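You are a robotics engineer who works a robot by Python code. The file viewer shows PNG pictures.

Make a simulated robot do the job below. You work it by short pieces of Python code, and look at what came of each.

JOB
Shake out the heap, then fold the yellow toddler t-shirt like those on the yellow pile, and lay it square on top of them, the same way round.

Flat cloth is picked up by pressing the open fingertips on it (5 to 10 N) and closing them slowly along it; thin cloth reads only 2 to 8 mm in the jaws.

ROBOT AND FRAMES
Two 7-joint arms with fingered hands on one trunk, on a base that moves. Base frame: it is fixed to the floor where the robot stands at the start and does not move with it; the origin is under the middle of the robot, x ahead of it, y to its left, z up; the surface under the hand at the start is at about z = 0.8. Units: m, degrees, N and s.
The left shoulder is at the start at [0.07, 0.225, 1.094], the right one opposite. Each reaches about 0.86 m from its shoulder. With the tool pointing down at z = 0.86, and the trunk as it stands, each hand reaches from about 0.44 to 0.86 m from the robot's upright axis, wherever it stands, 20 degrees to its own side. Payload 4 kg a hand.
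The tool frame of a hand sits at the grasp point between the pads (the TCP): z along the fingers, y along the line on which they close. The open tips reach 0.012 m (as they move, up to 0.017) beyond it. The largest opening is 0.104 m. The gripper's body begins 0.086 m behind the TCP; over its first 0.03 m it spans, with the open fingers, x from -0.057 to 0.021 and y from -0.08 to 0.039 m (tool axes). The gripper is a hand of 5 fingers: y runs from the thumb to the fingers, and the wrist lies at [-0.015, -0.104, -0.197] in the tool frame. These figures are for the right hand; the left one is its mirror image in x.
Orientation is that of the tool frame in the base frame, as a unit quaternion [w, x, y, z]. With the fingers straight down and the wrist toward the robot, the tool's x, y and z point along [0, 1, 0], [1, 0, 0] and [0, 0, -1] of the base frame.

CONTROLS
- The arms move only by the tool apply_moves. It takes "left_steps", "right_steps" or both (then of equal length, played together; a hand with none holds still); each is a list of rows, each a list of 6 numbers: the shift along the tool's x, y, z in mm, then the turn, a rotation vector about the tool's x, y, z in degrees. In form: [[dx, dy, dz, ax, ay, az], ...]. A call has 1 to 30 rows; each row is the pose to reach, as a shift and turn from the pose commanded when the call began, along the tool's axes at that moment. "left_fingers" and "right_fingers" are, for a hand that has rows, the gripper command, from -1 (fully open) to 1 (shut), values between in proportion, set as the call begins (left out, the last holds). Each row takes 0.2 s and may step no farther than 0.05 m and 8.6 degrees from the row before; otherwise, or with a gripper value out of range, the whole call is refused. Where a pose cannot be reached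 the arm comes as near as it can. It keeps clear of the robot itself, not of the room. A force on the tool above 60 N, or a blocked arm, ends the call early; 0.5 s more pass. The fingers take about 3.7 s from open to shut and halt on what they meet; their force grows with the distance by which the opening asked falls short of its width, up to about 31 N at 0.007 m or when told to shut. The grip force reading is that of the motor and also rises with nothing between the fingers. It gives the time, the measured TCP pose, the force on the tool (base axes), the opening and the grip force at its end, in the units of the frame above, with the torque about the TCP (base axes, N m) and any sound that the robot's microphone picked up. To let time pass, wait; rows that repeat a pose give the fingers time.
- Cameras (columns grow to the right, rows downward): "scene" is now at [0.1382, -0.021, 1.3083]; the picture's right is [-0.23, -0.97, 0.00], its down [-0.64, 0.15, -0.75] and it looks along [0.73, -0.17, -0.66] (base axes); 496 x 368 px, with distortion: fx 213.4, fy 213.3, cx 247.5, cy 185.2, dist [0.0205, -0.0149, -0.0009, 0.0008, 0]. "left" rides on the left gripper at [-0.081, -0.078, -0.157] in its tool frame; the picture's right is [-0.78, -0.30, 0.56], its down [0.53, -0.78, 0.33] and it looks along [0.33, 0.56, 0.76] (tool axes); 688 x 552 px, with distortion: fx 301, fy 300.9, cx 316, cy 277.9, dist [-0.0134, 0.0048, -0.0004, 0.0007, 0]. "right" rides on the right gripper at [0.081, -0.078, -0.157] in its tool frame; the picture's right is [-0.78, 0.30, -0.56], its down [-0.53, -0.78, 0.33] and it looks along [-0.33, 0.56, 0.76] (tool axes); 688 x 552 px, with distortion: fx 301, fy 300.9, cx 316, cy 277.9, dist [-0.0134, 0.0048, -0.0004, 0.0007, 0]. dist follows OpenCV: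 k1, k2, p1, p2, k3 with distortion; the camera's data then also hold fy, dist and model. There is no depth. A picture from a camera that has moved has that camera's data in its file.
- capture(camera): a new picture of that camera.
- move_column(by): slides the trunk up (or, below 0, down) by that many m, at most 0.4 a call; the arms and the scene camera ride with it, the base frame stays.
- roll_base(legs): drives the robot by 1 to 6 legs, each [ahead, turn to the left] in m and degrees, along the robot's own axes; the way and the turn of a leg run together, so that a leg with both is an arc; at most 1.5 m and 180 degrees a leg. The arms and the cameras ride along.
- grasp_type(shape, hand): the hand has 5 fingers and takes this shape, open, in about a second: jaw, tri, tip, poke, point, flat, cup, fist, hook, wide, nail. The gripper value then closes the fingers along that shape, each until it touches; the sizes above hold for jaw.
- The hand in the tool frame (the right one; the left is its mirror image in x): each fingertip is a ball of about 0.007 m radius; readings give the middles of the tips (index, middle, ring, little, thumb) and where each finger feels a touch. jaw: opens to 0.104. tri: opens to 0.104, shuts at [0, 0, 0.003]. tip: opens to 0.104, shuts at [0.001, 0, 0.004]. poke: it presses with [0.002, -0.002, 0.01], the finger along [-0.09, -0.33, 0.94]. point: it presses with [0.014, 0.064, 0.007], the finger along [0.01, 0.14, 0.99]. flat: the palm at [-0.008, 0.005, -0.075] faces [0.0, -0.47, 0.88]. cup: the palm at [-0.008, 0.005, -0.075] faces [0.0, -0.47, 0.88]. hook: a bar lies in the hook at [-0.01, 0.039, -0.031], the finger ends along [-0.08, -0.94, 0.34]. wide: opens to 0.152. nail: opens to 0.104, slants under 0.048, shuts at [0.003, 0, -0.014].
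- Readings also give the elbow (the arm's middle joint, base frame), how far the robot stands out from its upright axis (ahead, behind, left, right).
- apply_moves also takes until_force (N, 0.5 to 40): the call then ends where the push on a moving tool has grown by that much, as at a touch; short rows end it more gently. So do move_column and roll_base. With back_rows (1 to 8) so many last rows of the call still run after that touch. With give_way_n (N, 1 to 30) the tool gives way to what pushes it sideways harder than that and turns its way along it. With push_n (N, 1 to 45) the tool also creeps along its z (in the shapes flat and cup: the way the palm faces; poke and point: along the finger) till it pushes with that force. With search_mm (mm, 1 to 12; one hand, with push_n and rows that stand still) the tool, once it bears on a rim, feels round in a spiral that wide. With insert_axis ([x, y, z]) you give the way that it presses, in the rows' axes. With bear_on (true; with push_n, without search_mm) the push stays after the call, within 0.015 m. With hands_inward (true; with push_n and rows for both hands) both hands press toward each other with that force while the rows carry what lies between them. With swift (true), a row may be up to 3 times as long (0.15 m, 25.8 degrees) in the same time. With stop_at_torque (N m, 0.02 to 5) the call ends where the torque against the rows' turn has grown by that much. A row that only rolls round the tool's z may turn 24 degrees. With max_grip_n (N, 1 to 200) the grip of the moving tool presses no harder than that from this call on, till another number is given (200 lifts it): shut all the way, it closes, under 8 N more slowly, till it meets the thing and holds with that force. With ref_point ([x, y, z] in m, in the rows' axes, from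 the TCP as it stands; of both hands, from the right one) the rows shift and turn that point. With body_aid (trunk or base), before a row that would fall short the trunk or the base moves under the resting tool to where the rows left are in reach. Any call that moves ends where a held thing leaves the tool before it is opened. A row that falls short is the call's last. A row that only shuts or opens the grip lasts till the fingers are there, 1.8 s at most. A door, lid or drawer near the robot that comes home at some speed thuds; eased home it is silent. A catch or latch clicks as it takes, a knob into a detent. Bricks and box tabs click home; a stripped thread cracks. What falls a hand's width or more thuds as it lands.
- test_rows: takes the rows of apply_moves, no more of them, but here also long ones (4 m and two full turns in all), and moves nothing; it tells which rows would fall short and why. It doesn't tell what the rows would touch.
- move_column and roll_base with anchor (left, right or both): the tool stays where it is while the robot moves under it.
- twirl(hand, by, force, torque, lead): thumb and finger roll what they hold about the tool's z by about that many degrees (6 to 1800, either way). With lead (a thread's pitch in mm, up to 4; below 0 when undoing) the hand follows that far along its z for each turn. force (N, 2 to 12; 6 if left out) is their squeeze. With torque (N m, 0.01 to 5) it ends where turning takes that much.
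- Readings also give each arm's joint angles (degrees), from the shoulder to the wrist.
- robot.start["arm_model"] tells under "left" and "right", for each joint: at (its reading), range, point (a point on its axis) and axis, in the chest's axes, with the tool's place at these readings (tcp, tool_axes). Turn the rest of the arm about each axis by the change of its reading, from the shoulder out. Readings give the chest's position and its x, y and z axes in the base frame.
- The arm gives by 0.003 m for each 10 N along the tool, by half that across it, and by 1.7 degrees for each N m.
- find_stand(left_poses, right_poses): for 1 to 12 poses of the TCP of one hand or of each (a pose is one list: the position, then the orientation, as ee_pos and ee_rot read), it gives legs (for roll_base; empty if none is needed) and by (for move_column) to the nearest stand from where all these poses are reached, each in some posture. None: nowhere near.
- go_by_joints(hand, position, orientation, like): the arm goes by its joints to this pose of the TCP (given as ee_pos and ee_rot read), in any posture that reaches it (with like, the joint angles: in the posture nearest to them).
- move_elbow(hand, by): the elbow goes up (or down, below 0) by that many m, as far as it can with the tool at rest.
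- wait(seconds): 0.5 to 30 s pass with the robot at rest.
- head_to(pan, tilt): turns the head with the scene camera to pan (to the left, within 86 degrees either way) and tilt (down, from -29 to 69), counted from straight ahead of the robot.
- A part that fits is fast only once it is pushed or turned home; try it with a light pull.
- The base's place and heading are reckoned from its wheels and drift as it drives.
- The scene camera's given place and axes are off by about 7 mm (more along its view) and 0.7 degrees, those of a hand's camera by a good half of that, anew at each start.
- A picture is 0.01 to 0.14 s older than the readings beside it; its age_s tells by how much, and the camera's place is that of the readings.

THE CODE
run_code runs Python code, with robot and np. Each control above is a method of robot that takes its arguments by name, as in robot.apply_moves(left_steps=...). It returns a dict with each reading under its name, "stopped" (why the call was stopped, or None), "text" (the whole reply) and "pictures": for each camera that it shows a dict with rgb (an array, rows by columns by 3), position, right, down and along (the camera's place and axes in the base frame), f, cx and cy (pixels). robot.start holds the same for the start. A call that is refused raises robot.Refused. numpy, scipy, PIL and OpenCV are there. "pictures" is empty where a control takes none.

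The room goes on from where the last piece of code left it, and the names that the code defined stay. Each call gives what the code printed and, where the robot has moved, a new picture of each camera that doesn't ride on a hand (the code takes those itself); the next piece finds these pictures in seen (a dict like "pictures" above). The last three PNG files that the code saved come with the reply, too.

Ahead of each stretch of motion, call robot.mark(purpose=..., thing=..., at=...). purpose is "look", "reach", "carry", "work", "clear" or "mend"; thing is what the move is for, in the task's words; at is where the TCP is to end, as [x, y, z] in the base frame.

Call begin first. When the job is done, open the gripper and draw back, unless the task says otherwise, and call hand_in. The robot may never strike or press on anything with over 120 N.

Request:
begin()

```text
The code runs in /workdir/runs/start0.
clock: 0.0
left_ee_pos: [0.5677, 0.1286, 1.0804]
left_ee_rot: [-0.001, 0.707, 0.708, -0.001]
left_ft_force: [0.0, 0.0, 0.0]
left_moment: [0.0, 0.0, 0.0]
left_width: 0.1036
left_gripper_force: 0.0
left_shape: jaw
left_fingertips: [[-0.0061, 0.0578, 0.0033], [0.0108, 0.0593, 0.0037], [0.0283, 0.0601, -0.0001], [0.0427, 0.0574, -0.0192], [0.0, -0.059, 0.0012]]
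left_joint angles: [100.5, 35.4, -70.6, 100.1, 69.5, -96.8, 59.9]
left_elbow: [0.344, 0.401, 1.151]
right_ee_pos: [0.4327, -0.3567, 1.0467]
right_ee_rot: [0.0, 0.706, 0.708, 0.0]
right_ft_force: [0.0, 0.0, 0.0]
right_moment: [0.0, 0.0, 0.0]
right_width: 0.1036
right_gripper_force: 0.0
right_shape: jaw
right_fingertips: [[0.0058, 0.0579, 0.0022], [-0.0108, 0.0593, 0.0042], [-0.0283, 0.0589, 0.0004], [-0.0425, 0.0562, -0.0193], [0.0006, -0.06, 0.0021]]
right_joint angles: [13.4, 116.8, 2.1, 124.7, 98.9, -57.4, 38.2]
right_elbow: [0.055, -0.519, 1.244]
trunk travel left (down, up): [-0.589, 0.351]
robot x, y, heading: [0.0003, -0.0005, -0.3]
stands out: [0.64, 0.27, 0.48, 0.6]
chest position: [0.0002, -0.0001, 1.0939]
chest axes: [[1.0, 0.0, -0.0001], [0.0, 1.0, 0.0001], [0.0001, -0.0001, 1.0]]
head pan, tilt: [-13.4, 41.0]
at 0 s; pictures: scene
```

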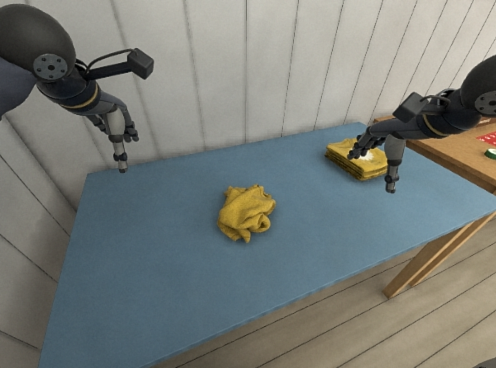

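```python
import os, json
from PIL import Image
print(robot.start.keys())
print(json.dumps({k:v for k,v in robot.start.items() if k not in('pictures',)}, default=str)[:5000])
def save(p,name,scale=1):
    im=Image.fromarray(p['rgb'])
    if scale!=1: im=im.resize((int(im.width*scale),int(im.height*scale)),Image.LANCZOS)
    im.save(name)
P={}
for c in ['scene','left','right']:
    r=robot.capture(camera=c)
    p=r['pictures'][c]; P[c]=p
    print(c,{k:v for k,v in p.items() if k!='rgb'})
    save(p,c+'0.png',2.5 if c=='scene' else 1.5)
```

```text
dict_keys(['stopped', 'text', 'clock', 'left_ee_pos', 'left_ee_rot', 'left_ft_force', 'left_moment', 'left_width', 'left_gripper_force', 'left_shape', 'left_fingertips', 'left_joint angles', 'left_elbow', 'right_ee_pos', 'right_ee_rot', 'right_ft_force', 'right_moment', 'right_width', 'right_gripper_force', 'right_shape', 'right_fingertips', 'right_joint angles', 'right_elbow', 'trunk travel left (down, up)', 'robot x, y, heading', 'stands out', 'chest position', 'chest axes', 'head pan, tilt', 'pictures', 'arm_model'])
{"stopped": null, "text": "clock: 0.0\nleft_ee_pos: [0.5677, 0.1286, 1.0804]\nleft_ee_rot: [-0.001, 0.707, 0.708, -0.001]\nleft_ft_force: [0.0, 0.0, 0.0]\nleft_moment: [0.0, 0.0, 0.0]\nleft_width: 0.1036\nleft_gripper_force: 0.0\nleft_shape: jaw\nleft_fingertips: [[-0.0061, 0.0578, 0.0033], [0.0108, 0.0593, 0.0037], [0.0283, 0.0601, -0.0001], [0.0427, 0.0574, -0.0192], [0.0, -0.059, 0.0012]]\nleft_joint angles: [100.5, 35.4, -70.6, 100.1, 69.5, -96.8, 59.9]\nleft_elbow: [0.344, 0.401, 1.151]\nright_ee_pos: [0.4327, -0.3567, 1.0467]\nright_ee_rot: [0.0, 0.706, 0.708, 0.0]\nright_ft_force: [0.0, 0.0, 0.0]\nright_moment: [0.0, 0.0, 0.0]\nright_width: 0.1036\nright_gripper_force: 0.0\nright_shape: jaw\nright_fingertips: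 [[0.0058, 0.0579, 0.0022], [-0.0108, 0.0593, 0.0042], [-0.0283, 0.0589, 0.0004], [-0.0425, 0.0562, -0.0193], [0.0006, -0.06, 0.0021]]\nright_joint angles: [13.4, 116.8, 2.1, 124.7, 98.9, -57.4, 38.2]\nright_elbow: [0.055, -0.519, 1.244]\ntrunk travel left (down, up): [-0.589, 0.351]\nrobot x, y, heading: [0.0003, -0.0005, -0.3]\nstands out: [0.64, 0.27, 0.48, 0.6]\nchest position: [0.0002, -0.0001, 1.0939]\nchest axes: [[1.0, 0.0, -0.0001], [0.0, 1.0, 0.0001], [0.0001, -0.0001, 1.0]]\nhead pan, tilt: [-13.4, 41.0]", "clock": 0.0, "left_ee_pos": [0.5677, 0.1286, 1.0804], "left_ee_rot": [-0.001, 0.707, 0.708, -0.001], "left_ft_force": [0.0, 0.0, 0.0], "left_moment": [0.0, 0.0, 0.0], "left_width": 0.1036, "left_gripper_force": 0.0, "left_shape": "jaw", "left_fingertips": [[-0.0061, 0.0578, 0.0033], [0.0108, 0.0593, 0.0037], [0.0283, 0.0601, -0.0001], [0.0427, 0.0574, -0.0192], [0.0, -0.059, 0.0012]], "left_joint angles": [100.5, 35.4, -70.6, 100.1, 69.5, -96.8, 59.9], "left_elbow": [0.344, 0.401, 1.151], "right_ee_pos": [0.4327, -0.3567, 1.0467], "right_ee_rot": [0.0, 0.706, 0.708, 0.0], "right_ft_force": [0.0, 0.0, 0.0], "right_moment": [0.0, 0.0, 0.0], "right_width": 0.1036, "right_gripper_force": 0.0, "right_shape": "jaw", "right_fingertips": [[0.0058, 0.0579, 0.0022], [-0.0108, 0.0593, 0.0042], [-0.0283, 0.0589, 0.0004], [-0.0425, 0.0562, -0.0193], [0.0006, -0.06, 0.0021]], "right_joint angles": [13.4, 116.8, 2.1, 124.7, 98.9, -57.4, 38.2], "right_elbow": [0.055, -0.519, 1.244], "trunk travel left (down, up)": [-0.589, 0.351], "robot x, y, heading": [0.0003, -0.0005, -0.3], "stands out": [0.64, 0.27, 0.48, 0.6], "chest position": [0.0002, -0.0001, 1.0939], "chest axes": [[1.0, 0.0, -0.0001], [0.0, 1.0, 0.0001], [0.0001, -0.0001, 1.0]], "head pan, tilt": [-13.4, 41.0],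 "arm_model": {"left": {"at": [100.46, 35.42, -70.55, 100.1, 69.5, -96.8, 59.86], "range": [[-66.0, 170.0], [-23.0, 147.0], [-147.0, 147.0], [2.0, 144.0], [-164.0, 164.0], [-115.0, 115.0], [-172.0, 172.0]], "point": [[0.0699, 0.1551, 0.0001], [0.0699, 0.2251, 0.0001], [0.1492, 0.2825, 0.0147], [0.3438, 0.401, 0.0575], [0.3939, 0.3246, 0.101], [0.4633, 0.1437, 0.1841], [0.4963, 0.1437, 0.1401]], "axis": [[0.0, -1.0, 0.0001], [-0.1818, 0.0001, 0.9833], [-0.8014, -0.5796, -0.1481], [0.3611, -0.2714, -0.8921], [-0.3289, 0.8581, -0.3942], [-0.6909, -0.5033, -0.519], [-0.6003, -0.0007, 0.7998]], "slides": [false, false, false, false, false, false, false], "tcp": [0.5674, 0.1288, -0.0134], "tool_axes": [[-0.0015, 1.0, -0.0002], [1.0, 0.0015, -0.0019], [-0.0019, -0.0002, -1.0]]}, "right": {"at": [13.45, 116.76, 2.12, 124.74, 98.87, -57.38, 38.25], "range": [[-66.0, 170.0], [-23.0, 147.0], [-147.0, 147.0], [2.0, 144.0], [-164.0, 164.0], [-115.0, 115.0], [-172.0, 172.0]], "point": [[0.0699, -0.1549, 0.0001], [0.0699, -0.2249, 0.0001], [0.0595, -0.3133, 0.0435], [0.0546, -0.5192, 0.1499], [0.1484, -0.4819, 0.1569], [0.328, -0.3717, 0.1502], [0.3611, -0.3717, 0.1063]], "axis": [[0.0, -1.0, 0.0001], [-0.9725, 0.0, -0.2327], [-0.1048, -0.8929, 0.438], [-0.2436, 0.45, 0.8592], [0.8521, 0.5225, -0.032], [0.4953, -0.785, 0.3722], [0.6019, 0.0012, -0.7986]], "slides": [false, false, false, false, false, false, false], "tcp": [0.4324, -0.3565, -0.047], "tool_axes": [[-0.0012, 1.0, 0.0006], [1.0, 0.0012, 0.0001], [0.0001, 0.0006, -1.0]]}}}
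scene {'position': array([ 0.1382, -0.021 ,  1.3083]), 'right': array([-0.2319, -0.9727,  0.    ]), 'down': array([-0.6386,  0.1523, -0.7544]), 'along': array([ 0.7338, -0.1749, -0.6565]), 'f': 213.4, 'cx': 247.5, 'cy': 185.2, 'fy': 213.3, 'dist': array([ 0.0205, -0.0149, -0.0009,  0.0008,  0.    ]), 'model': 'radial', 'age_s': 0.098}
left {'position': array([0.4897, 0.0476, 1.2375]), 'right': array([-0.2947, -0.7767, -0.5568]), 'down': array([-0.7782,  0.5331, -0.3318]), 'along': array([ 0.5546,  0.3355, -0.7615]), 'f': 301.0, 'cx': 316.0, 'cy': 277.9, 'fy': 300.9, 'dist': array([-0.0134,  0.0048, -0.0004,  0.0007,  0.    ]), 'model': 'radial', 'age_s': 0.09}
right {'position': array([ 0.3553, -0.2758,  1.2041]), 'right': array([ 0.2969, -0.7762,  0.5563]), 'down': array([-0.7754, -0.5359, -0.3339]), 'along': array([ 0.5573, -0.3323, -0.761 ]), 'f': 301.0, 'cx': 316.0, 'cy': 277.9, 'fy': 300.9, 'dist': array([-0.0134,  0.0048, -0.0004,  0.0007,  0.    ]), 'model': 'radial', 'age_s': 0.08}
at 0 s; pictures: scene0.png, left0.png, right0.png
```

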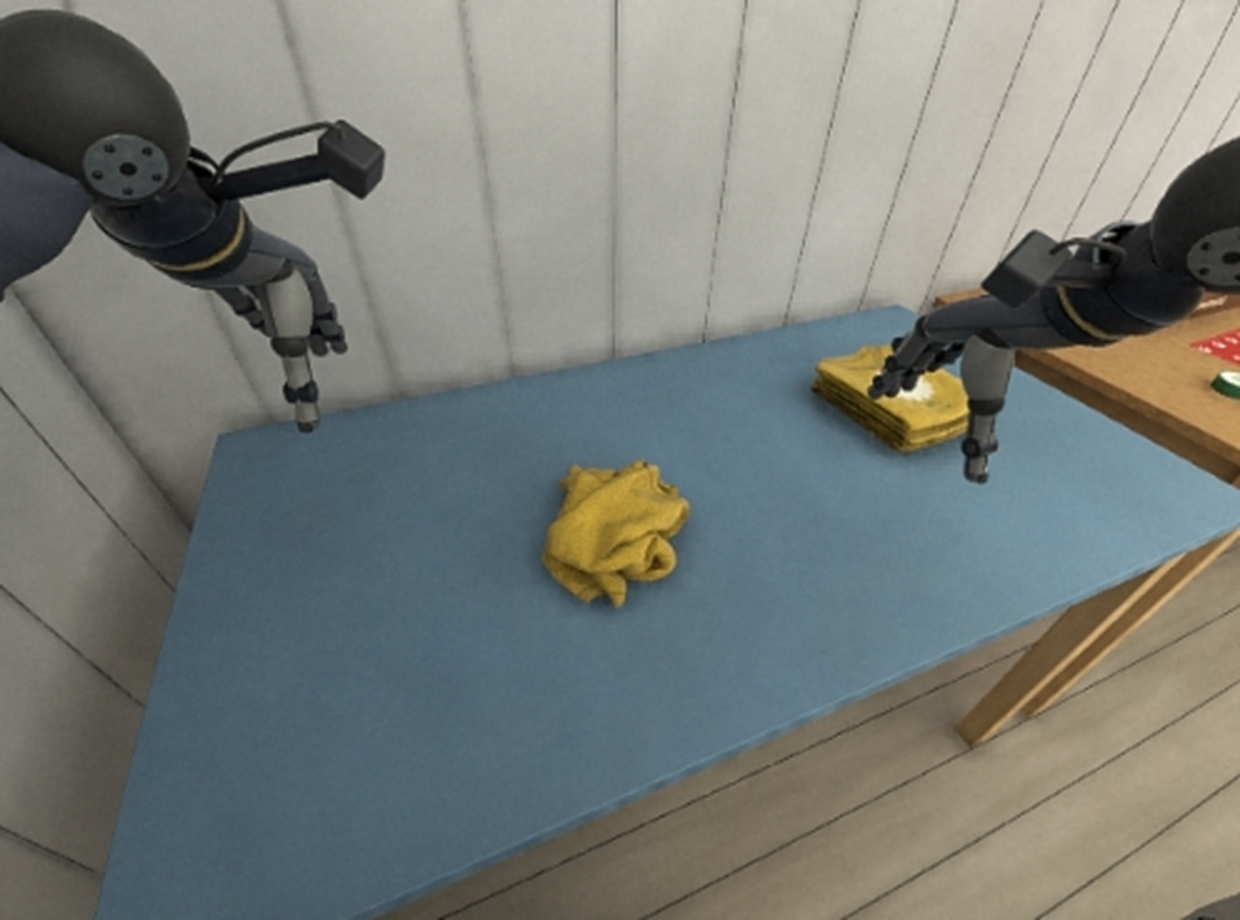

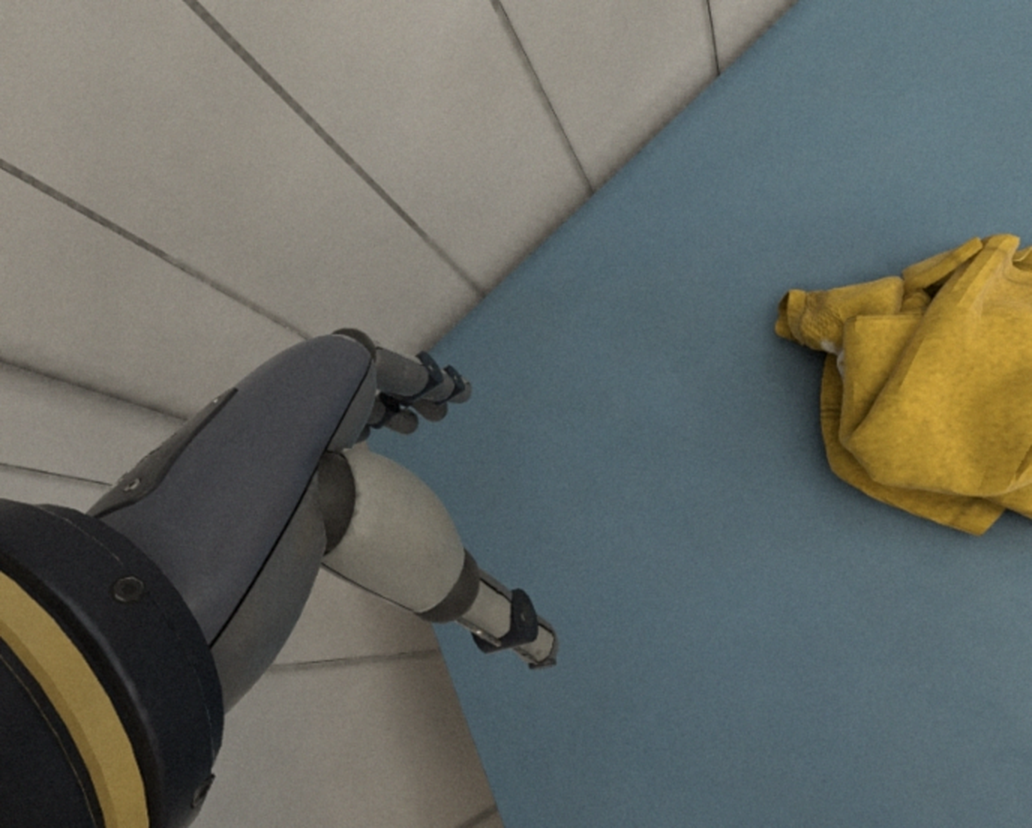

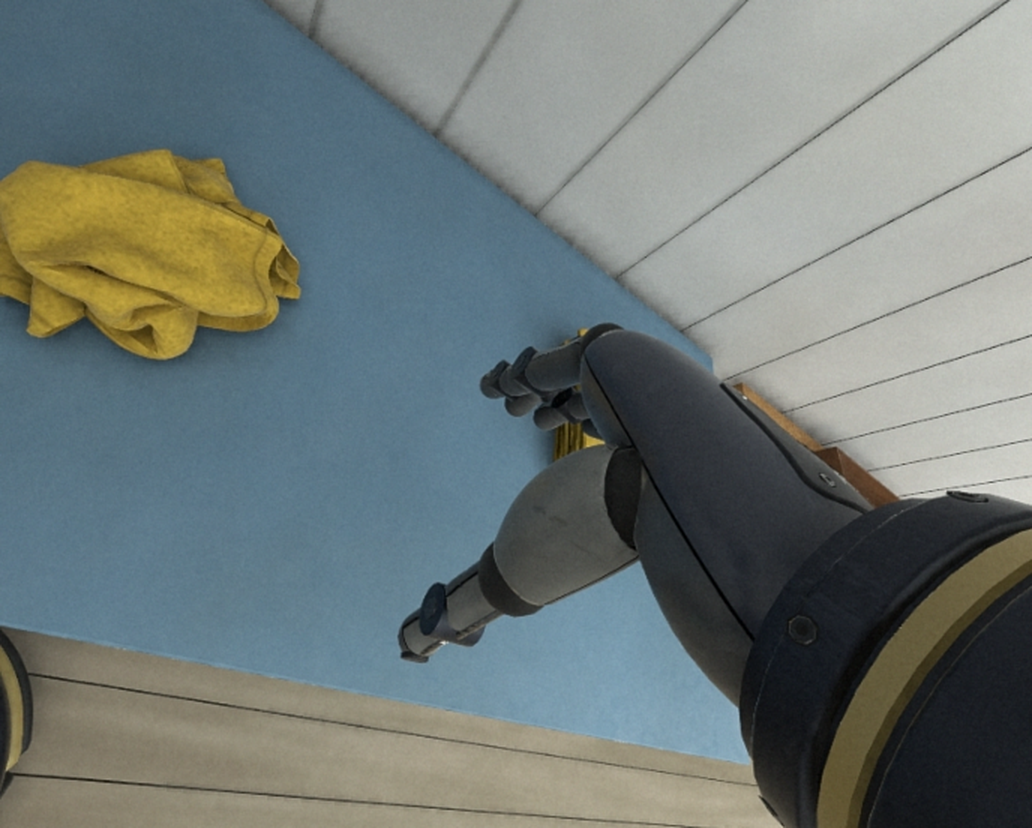

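```python
import cv2
from scipy.spatial.transform import Rotation as Rot
def Kof(p): return np.array([[p['f'],0,p['cx']],[0,p.get('fy',p['f']),p['cy']],[0,0,1.]])
def Rof(p): return np.array([p['right'],p['down'],p['along']],float)
def ray(p,u,v):
    x=cv2.undistortPoints(np.array([[[u,v]]],float),Kof(p),np.array(p['dist'],float))[0,0]
    d=Rof(p).T@np.array([x[0],x[1],1.]); return d/np.linalg.norm(d)
def onz(p,u,v,z=0.8):
    d=ray(p,u,v); o=np.array(p['position'],float); return o+d*(z-o[2])/d[2]
def proj(p,X):
    X=np.atleast_2d(np.array(X,float)); c=(X-np.array(p['position']))@Rof(p).T
    x=c[:,0]/c[:,2]; y=c[:,1]/c[:,2]; k1,k2,p1,p2,k3=p['dist']; r2=x*x+y*y
    f=1+k1*r2+k2*r2*r2+k3*r2**3
    xd=x*f+2*p1*x*y+p2*(r2+2*x*x); yd=y*f+p1*(r2+2*y*y)+2*p2*x*y
    uv=np.stack([p['f']*xd+p['cx'],p.get('fy',p['f'])*yd+p['cy']],1)
    uv[(c[:,2]<=0.01)|(r2>3.0)]=-1e4
    return uv
def tri(obs):
    A=np.zeros((3,3));b=np.zeros(3)
    for p,u,v in obs:
        d=ray(p,u,v);M=np.eye(3)-np.outer(d,d);A+=M;b+=M@np.array(p['position'])
    X=np.linalg.solve(A,b)
    return X,[float(np.linalg.norm(np.cross(X-np.array(p['position']),ray(p,u,v)))) for p,u,v in obs]
def top(p,name,x0=0.25,x1=1.0,y0=-0.9,y1=0.5,z=0.8,res=0.001,grid=0.1,marks=None):
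    xs=np.arange(x1,x0,-res); ys=np.arange(y1,y0,-res)
    Y,X=np.meshgrid(ys,xs)
    uv=proj(p,np.stack([X.ravel(),Y.ravel(),np.full(X.size,z)],1)).astype(np.float32)
    im=cv2.remap(np.ascontiguousarray(p['rgb']),uv[:,0].reshape(X.shape),uv[:,1].reshape(X.shape),cv2.INTER_CUBIC)
    if grid:
        ov=im.copy()
        for x in np.arange(np.ceil(x0/grid)*grid,x1,grid):
            r=int(round((x1-x)/res)); cv2.line(ov,(0,r),(im.shape[1],r),(255,255,255),1)
        for y in np.arange(np.ceil(y0/grid)*grid,y1,grid):
            c=int(round((y1-y)/res)); cv2.line(ov,(c,0),(c,im.shape[0]),(255,255,255),1)
        im=cv2.addWeighted(im,0.75,ov,0.25,0)
        for x in np.arange(np.ceil(x0/grid)*grid,x1,grid):
            r=int(round((x1-x)/res)); cv2.putText(im,'%.2f'%x,(2,r-2),0,0.4,(255,255,255),1)
        for y in np.arange(np.ceil(y0/grid)*grid,y1,grid):
            c=int(round((y1-y)/res)); cv2.putText(im,'%.2f'%y,(c+2,12),0,0.4,(255,255,255),1)
    if marks is not None:
        for m in marks:
            cv2.circle(im,(int(round((y1-m[1])/res)),int(round((x1-m[0])/res))),4,(255,0,0),1)
    if name: Image.fromarray(im).save(name)
    return im
def crop(p,name,u0,v0,u1,v1,s=4):
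    im=Image.fromarray(p['rgb']).crop((u0,v0,u1,v1)); im=im.resize((im.width*s,im.height*s),Image.BICUBIC); im.save(name)
top(P['scene'],'t.png',0.2,1.1,-1.1,0.6,res=0.00125)
crop(P['right'],'a.png',0,70,230,270,5)
crop(P['left'],'b.png',488,130,688,380,4)
for u,v in [(88,174),(361,122),(496,211),(140,368),(40,368)]: print(onz(P['scene'],u,v))
```

```text
[0.91138587 0.42397209 0.8       ]
[ 1.07248041 -0.87824892  0.8       ]
[ 0.40076464 -0.89418557  0.8       ]
[0.25708776 0.1525647  0.8       ]
[0.29599613 0.33394666 0.8       ]
at 0 s; pictures: t.png, a.png, b.png
```

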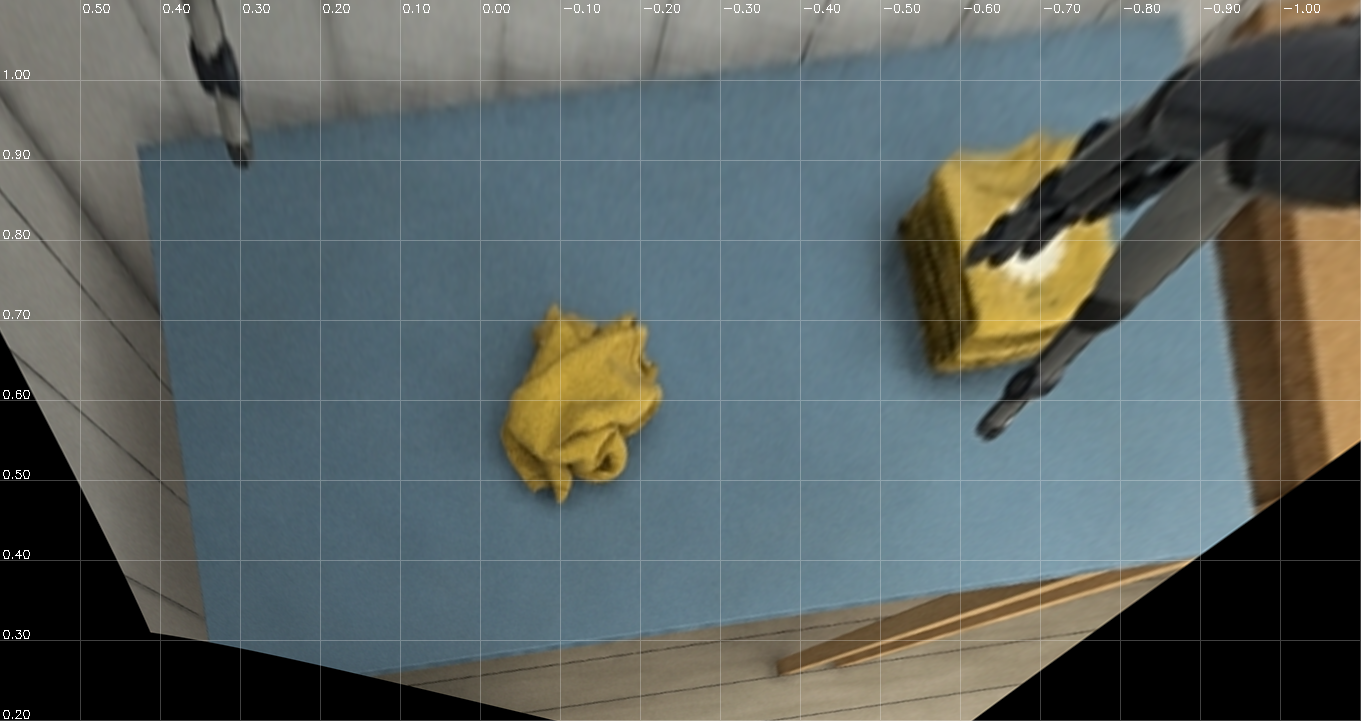

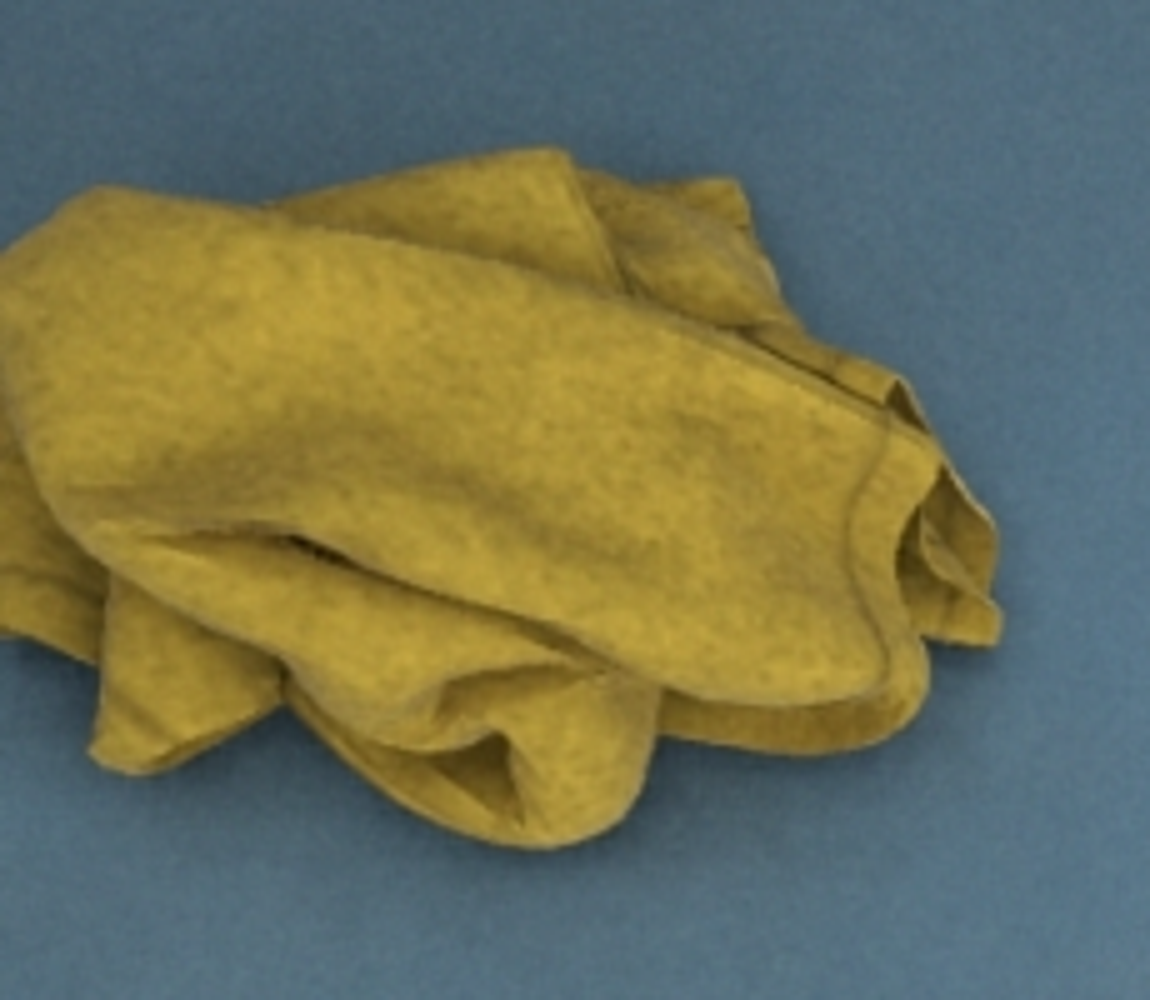

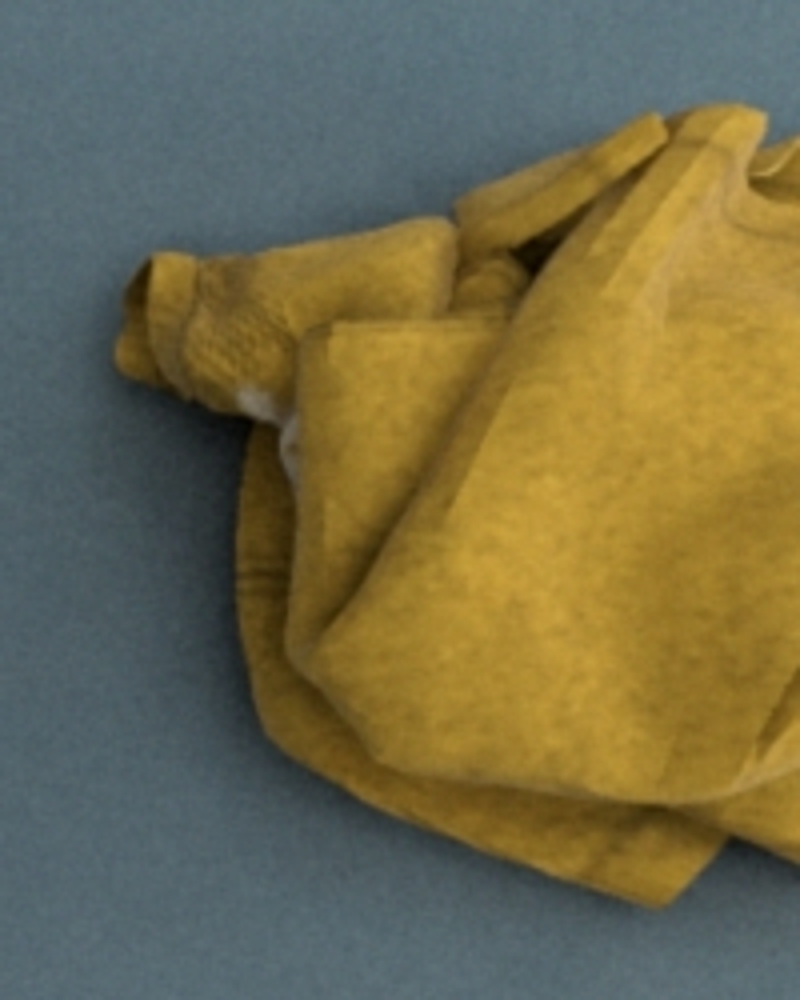

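```python
import time
S={'last':robot.start}
def q2R(q): return Rot.from_quat([q[1],q[2],q[3],q[0]])
def R2q(R):
    q=R.as_quat(); return [float(q[3]),float(q[0]),float(q[1]),float(q[2])]
RD=Rot.from_matrix(np.array([[0,1,0],[1,0,0],[0,0,-1.]]).T)
def ori(yaw=0,pitch=0,roll=0):
    # yaw about world z; pitch>0 swings the finger direction toward tool +y (ahead); roll>0 swings the fingers toward tool +x (left)
    return Rot.from_euler('z',yaw,degrees=True)*RD*Rot.from_euler('x',-pitch,degrees=True)*Rot.from_euler('y',roll,degrees=True)
def pose(h):
    r=S['last']; return np.array(r[h+'_ee_pos'],float),q2R(r[h+'_ee_rot'])
def rows_from(h,poses,start=None):
    p0,R0=start or pose(h)
    return [[float(v) for v in np.r_[R0.inv().apply(np.array(p)-p0)*1000,(R0.inv()*R).as_rotvec(degrees=True)]] for p,R in poses]
def upd(r):
    if 'left_ee_pos' in r: S['last']=r
    return r
def brief(r):
    print('t',r['clock'],'stopped',r['stopped'])
    for h in('left','right'):
        print(' ',h,r[h+'_ee_pos'],r[h+'_ee_rot'],'F',r[h+'_ft_force'],'w',r[h+'_width'],'g',r[h+'_gripper_force'],'elb',r[h+'_elbow'],'j',r[h+'_joint angles'])
    known=('clock','left_','right_','trunk','robot x','stands','chest','head')
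    for l in r['text'].split('\n'):
        if not l.startswith(known) or 'touch' in l: print('  *',l)
print(ori(0,20).apply([0,0,1]),ori(0,0,20).apply([0,0,1]))
for tgt,o in [([0.597,-0.656,0.98],ori(-25)),([0.58,-0.63,1.0],ori(-30)),([0.60,-0.62,1.0],ori(-35,10))]:
    r=robot.test_rows(right_steps=rows_from('right',[(tgt,o)]))
    print(r['text'])
```

```text
[ 0.34202014  0.         -0.93969262] [ 0.          0.34202014 -0.93969262]
every row is in reach
right fingertips at the last pose, as now bent (base frame): [[0.652, -0.675, 0.977], [0.645, -0.691, 0.976], [0.638, -0.707, 0.98], [0.63, -0.719, 0.999], [0.543, -0.631, 0.978]]
every row is in reach
right fingertips at the last pose, as now bent (base frame): [[0.633, -0.654, 0.997], [0.625, -0.669, 0.996], [0.616, -0.684, 1.0], [0.607, -0.696, 1.019], [0.528, -0.6, 0.998]]
every row is in reach
right fingertips at the last pose, as now bent (base frame): [[0.65, -0.648, 1.007], [0.641, -0.663, 1.006], [0.631, -0.676, 1.01], [0.618, -0.686, 1.029], [0.552, -0.587, 0.988]]
at 0 s; pictures: scene
```

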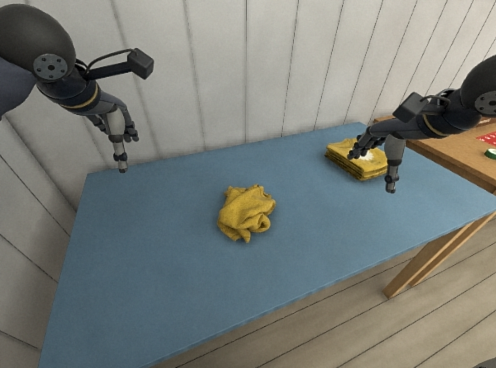

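```python
from scipy.spatial.transform import Slerp
from scipy.interpolate import PchipInterpolator
def path(h,wps,n,ease=True,start=None,ts=None):
    pts=[start or pose(h)]+[(np.array(p,float),R) for p,R in wps]
    if ts is None:
        d=[max(np.linalg.norm(pts[i+1][0]-pts[i][0])/0.05,(pts[i][1].inv()*pts[i+1][1]).magnitude()*180/np.pi/8.6,1e-3) for i in range(len(pts)-1)]
        s=np.r_[0,np.cumsum(d)]; s/=s[-1]
    else: s=np.r_[0,ts]
    t=np.arange(1,n+1)/n
    if ease: t=0.6*t+0.4*(0.5-0.5*np.cos(np.pi*t))
    t=np.clip(t,0,1)
    PP=np.array([p for p,_ in pts])
    pos=PchipInterpolator(s,PP)(t) if len(pts)>2 else PP[0]+t[:,None]*(PP[1]-PP[0])
    Rs=Slerp(s,Rot.concatenate([R for _,R in pts]))(t)
    return [(pos[i],Rs[i]) for i in range(n)]
def steps_ok(h,ps,dm,am):
    p,R=pose(h)
    for q,Q in ps:
        if np.linalg.norm(q-p)>dm or (R.inv()*Q).magnitude()*180/np.pi>am: return False
        p,R=q,Q
    return True
def plan(left=None,right=None,dm=0.045,am=8.0,nmin=1,ease=True,ts=None):
    for n in range(nmin,121):
        out={h:path(h,w,n,ease,ts=ts) for h,w in(('left',left),('right',right)) if w}
        if all(steps_ok(h,ps,dm,am) for h,ps in out.items()): return out
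    raise Exception('too long')
def test(pl,verbose=True):
    n=len(next(iter(pl.values()))); idx=list(range(n)) if n<=30 else [int(round(i)) for i in np.linspace(0,n-1,30)]
    r=robot.test_rows(**{h+'_steps':rows_from(h,[ps[i] for i in idx]) for h,ps in pl.items()})
    if verbose: print(n,'rows:',r['text'])
    return r['text'].startswith('every row is in reach')
def run(pl,quiet=False,**kw):
    n=len(next(iter(pl.values()))); k=int(np.ceil(n/30)); m=int(np.ceil(n/k))
    for i in range(0,n,m):
        r=upd(robot.apply_moves(**{h+'_steps':rows_from(h,ps[i:i+m]) for h,ps in pl.items()},**kw))
        if r['stopped']: break
    if not quiet: brief(r)
    return r
def cap(c):
    p=robot.capture(camera=c)['pictures'][c]; P[c]=p; HIST.append((c,p)); return p
HIST=[(c,P[c]) for c in P]
P0=dict(P)
pl=plan(right=[([0.60,-0.645,0.985],ori(-27))])
if test(pl):
    robot.mark(purpose='look',thing='yellow pile',at=[0.60,-0.645,0.985])
    run(pl)
    pR1=cap('right'); save(pR1,'a.png',2)
```

```text
10 rows: every row is in reach
right fingertips at the last pose, as now bent (base frame): [[0.654, -0.666, 0.982], [0.647, -0.682, 0.981], [0.639, -0.697, 0.985], [0.631, -0.709, 1.004], [0.547, -0.618, 0.983]]
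t 2.5 stopped None
  left [0.5682, 0.1285, 1.08] [-0.001, 0.707, 0.708, -0.001] F [0.5, 1.3, 0.2] w 0.1036 g 0.0 elb [0.344, 0.401, 1.151] j [100.5, 35.4, -70.6, 100.1, 69.5, -96.8, 59.9]
  right [0.5999, -0.6458, 0.9847] [-0.002, 0.854, 0.52, 0.001] F [-0.3, -0.1, -0.2] w 0.1036 g 0.1 elb [0.211, -0.501, 1.209] j [-45.0, 121.8, 24.0, 55.6, 114.9, -46.9, 13.0]
  * right joints allow a turn about the tool's z of: [70.0, -40.0]
at 2 s; pictures: scene, a.png
```

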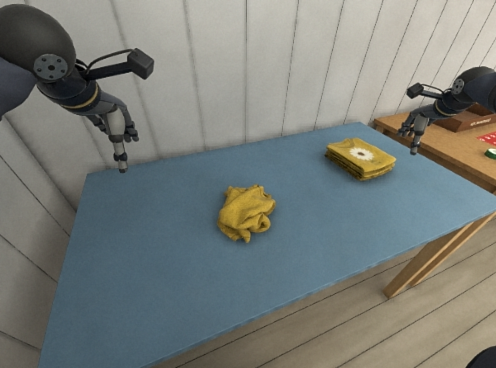

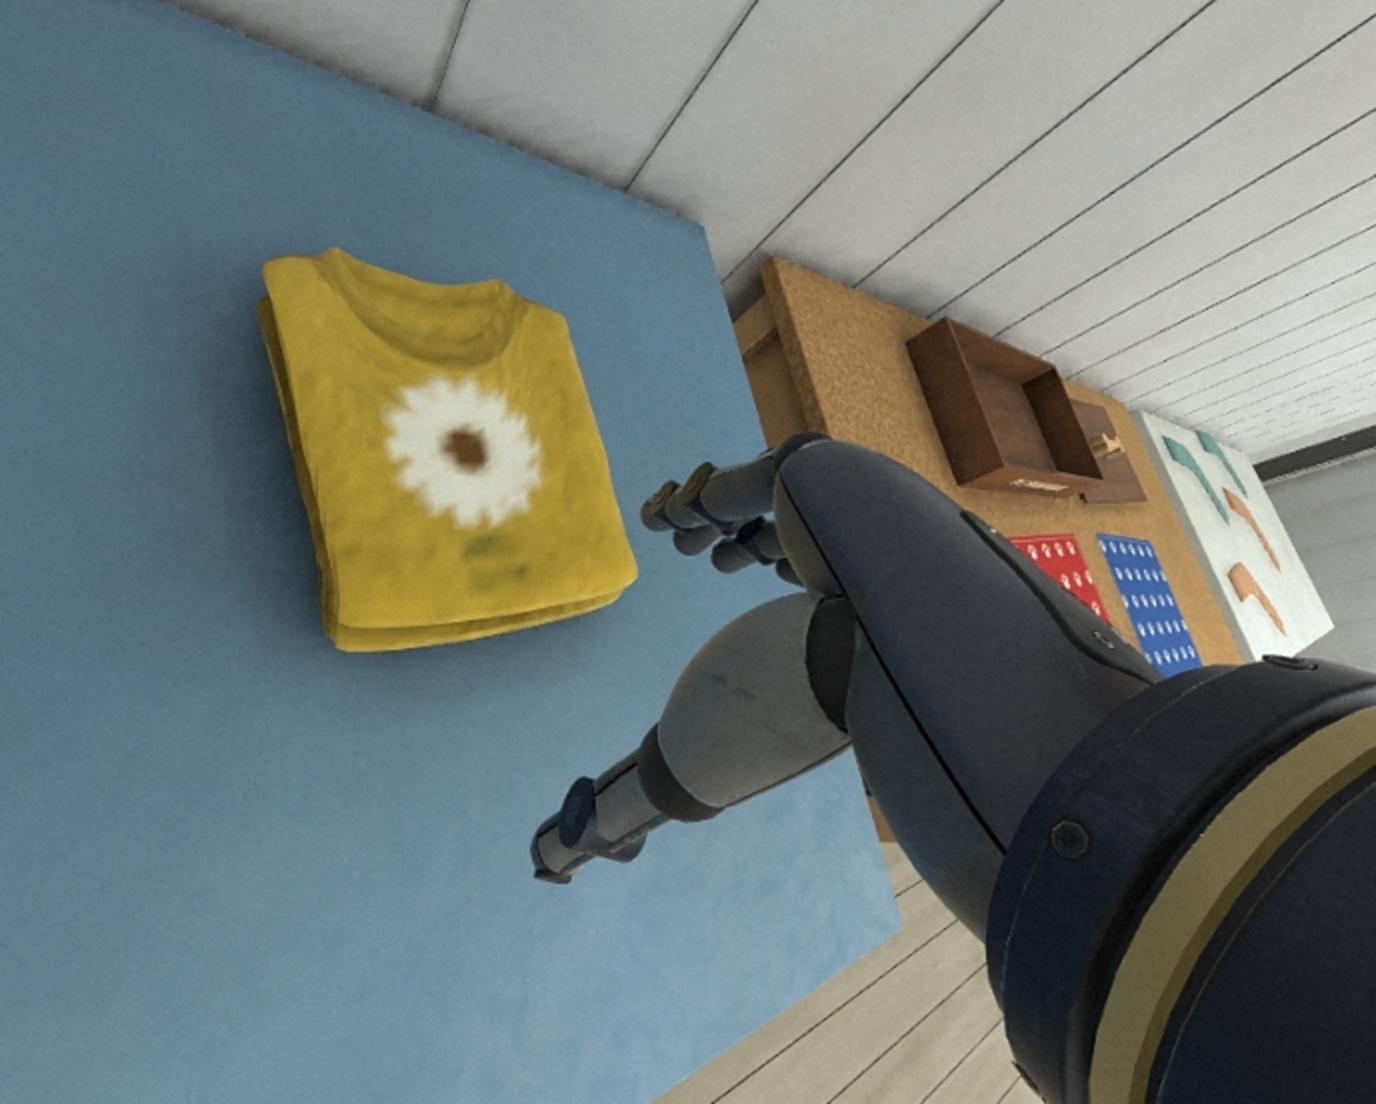

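```python
pS1=cap('scene')
# average a few captures to cut noise
def capavg(c,n=4):
    ps=[robot.capture(camera=c)['pictures'][c] for _ in range(n)]
    p=dict(ps[0]); p['rgb']=np.mean([q['rgb'].astype(float) for q in ps],0).astype(np.uint8); P[c]=p; HIST.append((c,p)); return p
pS1=capavg('scene',6); pR1=capavg('right',3)
crop(pS1,'a.png',315,125,405,195,12)
crop(pR1,'b.png',110,110,340,340,5)
for nm,a,b in [('flower',(361.5,153.3),(232,224)),('nearL',(365,173),(169,311)),('nearR',(396.5,159),(318,287)),('farL',(327,144.5),(132,131)),('table corner',(360,122),(352,113))]:
    print(nm,tri([(pS1,*a),(pR1,*b)]))
```

```text
flower (array([ 0.76094606, -0.64761816,  0.82986566]), [0.0026423579821128044, 0.0026423579821130087])
nearL (array([ 0.65095619, -0.58712122,  0.82153652]), [0.0031403165720627, 0.003140316572062788])
nearR (array([ 0.70026937, -0.77150477,  0.81981216]), [0.001087865943815933, 0.001087865943816089])
farL (array([ 0.83879256, -0.53339596,  0.84315998]), [0.002355257048432611, 0.002355257048432542])
table corner (array([ 1.21492848, -0.99243976,  0.73585506]), [0.011817968916218244, 0.011817968916218335])
at 2 s; pictures: a.png, b.png
```

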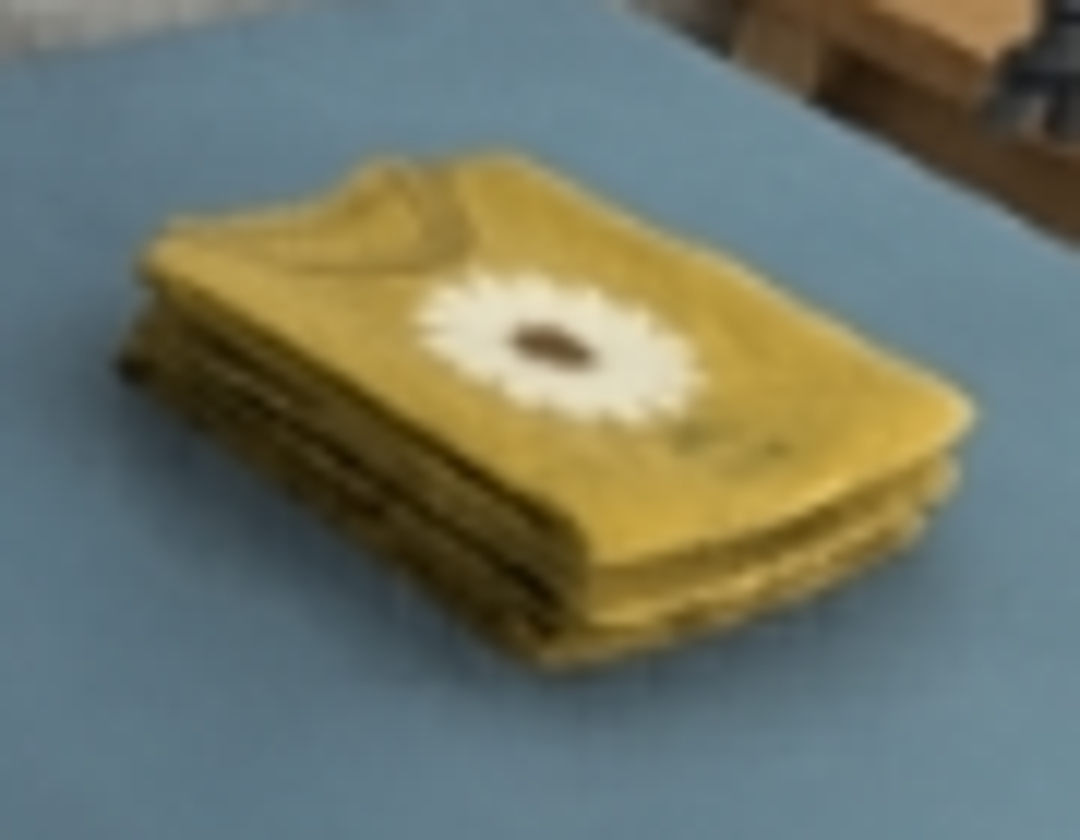

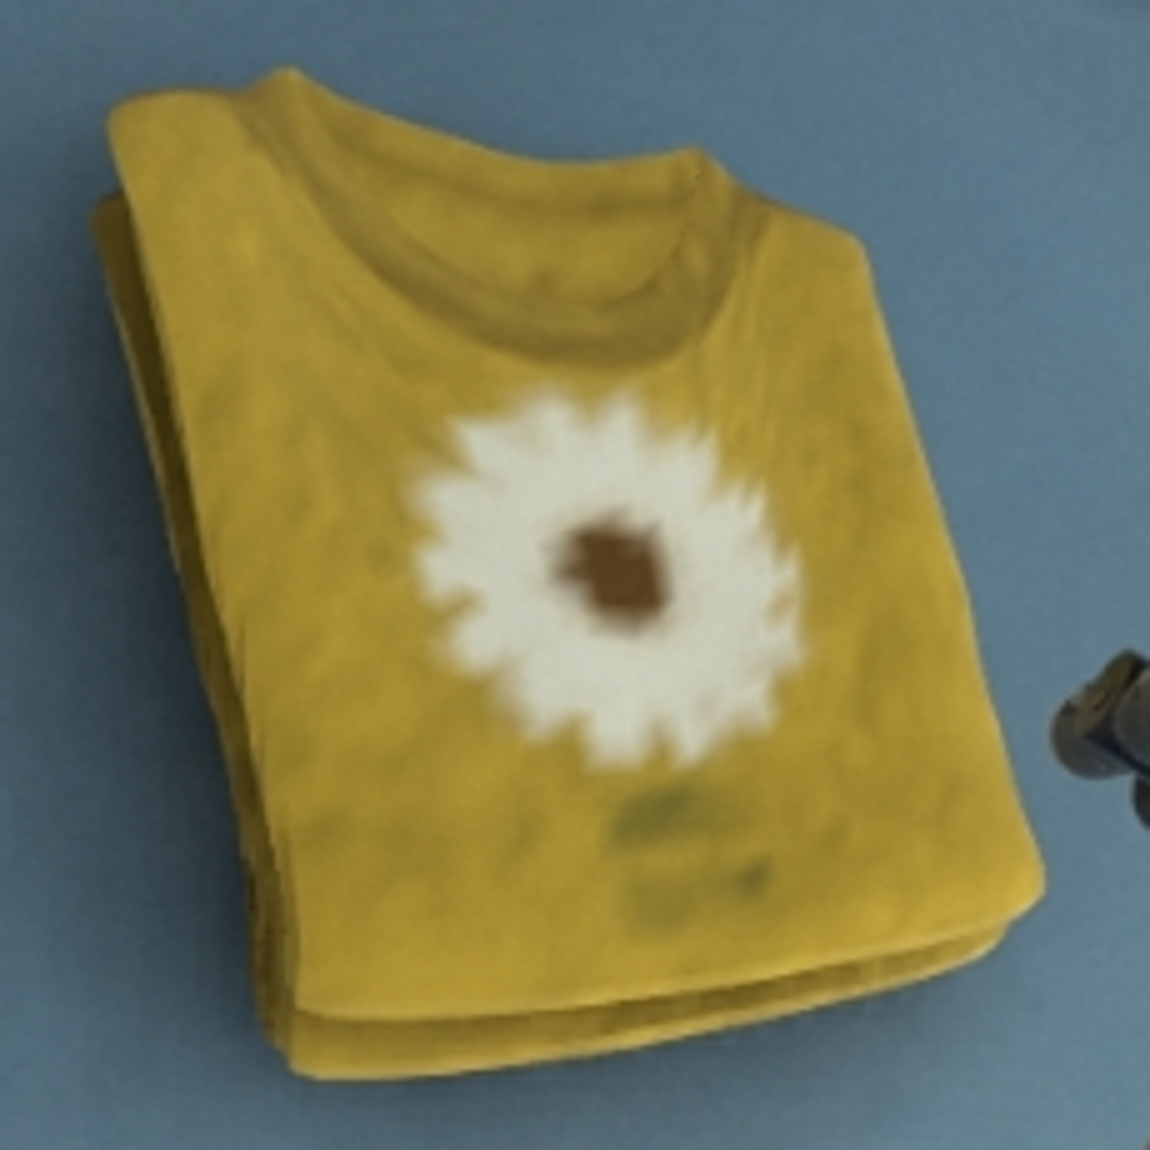

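```python
def bluemask(p):
    a=cv2.GaussianBlur(p['rgb'],(0,0),0.8).astype(float)
    return (a[...,2]-a[...,0])/(a.sum(2)+30)
def edgepts(p,a,b,n=20,w=6):
    m=bluemask(p); a=np.array(a,float);b=np.array(b,float); d=(b-a)/np.linalg.norm(b-a); nn=np.array([-d[1],d[0]]); out=[]
    from scipy.ndimage import map_coordinates
    for t in np.linspace(0,1,n):
        c=a+t*(b-a); s=np.linspace(-w,w,49); q=c+s[:,None]*nn
        v=map_coordinates(m,[q[:,1],q[:,0]],order=1,mode='nearest'); g=np.abs(np.gradient(v))**3
        out.append(c+nn*(g*s).sum()/g.sum())
    return np.array(out)
E={'far':[(pS1,(135,165),(350,124)),(P0['left'],(300,223),(525,5)),(P0['right'],(190,10),(460,228)),(pR1,(90,3),(345,110))],
   'near':[(pS1,(160,361),(490,213)),(P0['right'],(20,421),(490,507)),(pR1,(335,545),(445,465))],
   'right':[(pS1,(420,159),(490,192)),(pR1,(354,120),(381,215))],
   'left':[(pS1,(86,180),(42,360)),(P0['left'],(293,425),(333,545))]}
U=np.array([np.cos(np.radians(7)),np.sin(np.radians(7)),0]);V=np.array([-U[1],U[0],0])
for k,l in E.items():
    for z in(0.8,0.78,0.76):
        o=[]
        for p,a,b in l:
            X=np.array([onz(p,*q,z) for q in edgepts(p,a,b)])
            a1,a2=(U,V) if k in('far','near') else (V,U)
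            c=np.polyfit(X@a2,X@a1,1); o.append('%.3f(%.1f)'%((X@a1).mean(),np.degrees(c[0])))
        print(k,z,o)
top(pR1,'t.png',0.55,0.95,-0.85,-0.45,z=0.835,res=0.0005,grid=0.05);
```

```text
far 0.8 ['0.967(-0.2)', '0.986(-0.6)', '1.002(-1.2)', '1.005(-1.3)']
far 0.78 ['0.999(-0.2)', '1.009(-0.6)', '1.036(-1.2)', '1.034(-1.3)']
far 0.76 ['1.032(-0.2)', '1.031(-0.6)', '1.070(-1.2)', '1.064(-1.3)']
near 0.8 ['0.278(-1.1)', '0.301(-1.1)', '0.306(-0.8)']
near 0.78 ['0.284(-1.1)', '0.300(-1.1)', '0.295(-0.8)']
near 0.76 ['0.289(-1.1)', '0.299(-1.1)', '0.284(-0.8)']
right 0.8 ['-1.020(1.1)', '-1.058(0.8)']
right 0.78 ['-1.058(1.1)', '-1.085(0.8)']
right 0.76 ['-1.097(1.1)', '-1.111(0.8)']
left 0.8 ['0.307(1.3)', '0.303(1.2)']
left 0.78 ['0.320(1.3)', '0.317(1.2)']
left 0.76 ['0.334(1.3)', '0.331(1.2)']
at 2 s; pictures: t.png
```

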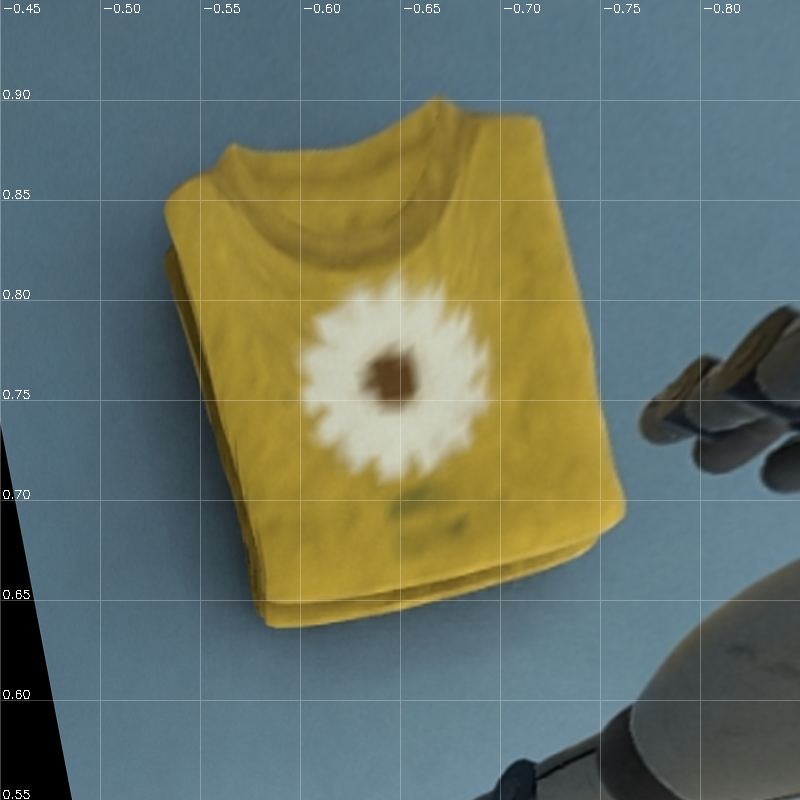

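```python
def camat(h,p,R):
    s=1 if h=='right' else -1
    d=dict(P0[h]); 
    p0,R0=np.array(robot.start[h+'_ee_pos']),q2R(robot.start[h+'_ee_rot'])
    T=R*R0.inv()
    d['position']=np.array(p)+T.apply(np.array(P0[h]['position'])-p0)
    for k in('right','down','along'): d[k]=T.apply(np.array(P0[h][k]))
    return d
L0,R0_=P0['left'],P0['right']
def A(u,v): return (u/5,70+v/5)
def B(u,v): return (488+u/4,130+v/4)
for nm,a,b in [('hem top corner',A(935,450),B(760,115)),('hem under',A(897,380),B(660,113)),('collar tip',A(738,182),B(155,253)),('fold',A(562,150),B(305,330)),('fold2',A(95,190),B(310,660))]:
    print(nm,tri([(R0_,*a),(L0,*b)]))
crop(pS1,'a.png',205,175,290,250,12)
for tgt,o in [([0.62,-0.27,0.94],ori(45)),([0.60,-0.27,0.94],ori(60)),([0.62,-0.22,0.94],ori(40))]:
    c=camat('right',tgt,o); print(c['position'],proj(c,[[0.5,-0.1,0.8],[0.71,-0.09,0.82],[0.62,-0.21,0.82],[0.56,-0.03,0.8]]).round())
    test(plan(right=[(tgt,o)]))
```

```text
hem top corner (array([ 0.64001508, -0.19090307,  0.8615041 ]), [0.003966557290828832, 0.003966557290828985])
hem under (array([ 0.64871468, -0.1754265 ,  0.86776169]), [0.001952849525628834, 0.001952849525628789])
collar tip (array([ 0.71548809, -0.09599998,  0.82009514]), [0.002210411726210989, 0.002210411726210987])
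fold (array([ 0.64611716, -0.09030863,  0.8664697 ]), [0.0016136253718093824, 0.0016136253718094513])
fold2 (array([ 0.57374641, -0.04070846,  0.85080639]), [0.0020648951842402933, 0.00206489518424007])
[ 0.50807245 -0.26720849  1.0974    ] [[ 41. 212.]
 [265. 191.]
 [224. 299.]
 [107. 147.]]
12 rows: every row is in reach
right fingertips at the last pose, as now bent (base frame): [[0.655, -0.224, 0.936], [0.667, -0.235, 0.935], [0.679, -0.247, 0.939], [0.689, -0.259, 0.958], [0.576, -0.311, 0.937]]
[ 0.49116379 -0.29627259  1.0974    ] [[128. 192.]
 [314. 214.]
 [258. 298.]
 [192. 153.]]
14 rows: every row is in reach
right fingertips at the last pose, as now bent (base frame): [[0.622, -0.216, 0.936], [0.637, -0.224, 0.935], [0.652, -0.232, 0.939], [0.664, -0.241, 0.958], [0.569, -0.321, 0.937]]
[ 0.50874166 -0.20746398  1.0974    ] [[ 39. 283.]
 [268. 223.]
 [239. 349.]
 [100. 197.]]
12 rows: every row is in reach
right fingertips at the last pose, as now bent (base frame): [[0.658, -0.177, 0.935], [0.67, -0.19, 0.935], [0.681, -0.203, 0.939], [0.689, -0.215, 0.958], [0.573, -0.258, 0.937]]
at 2 s; pictures: scene, a.png
```

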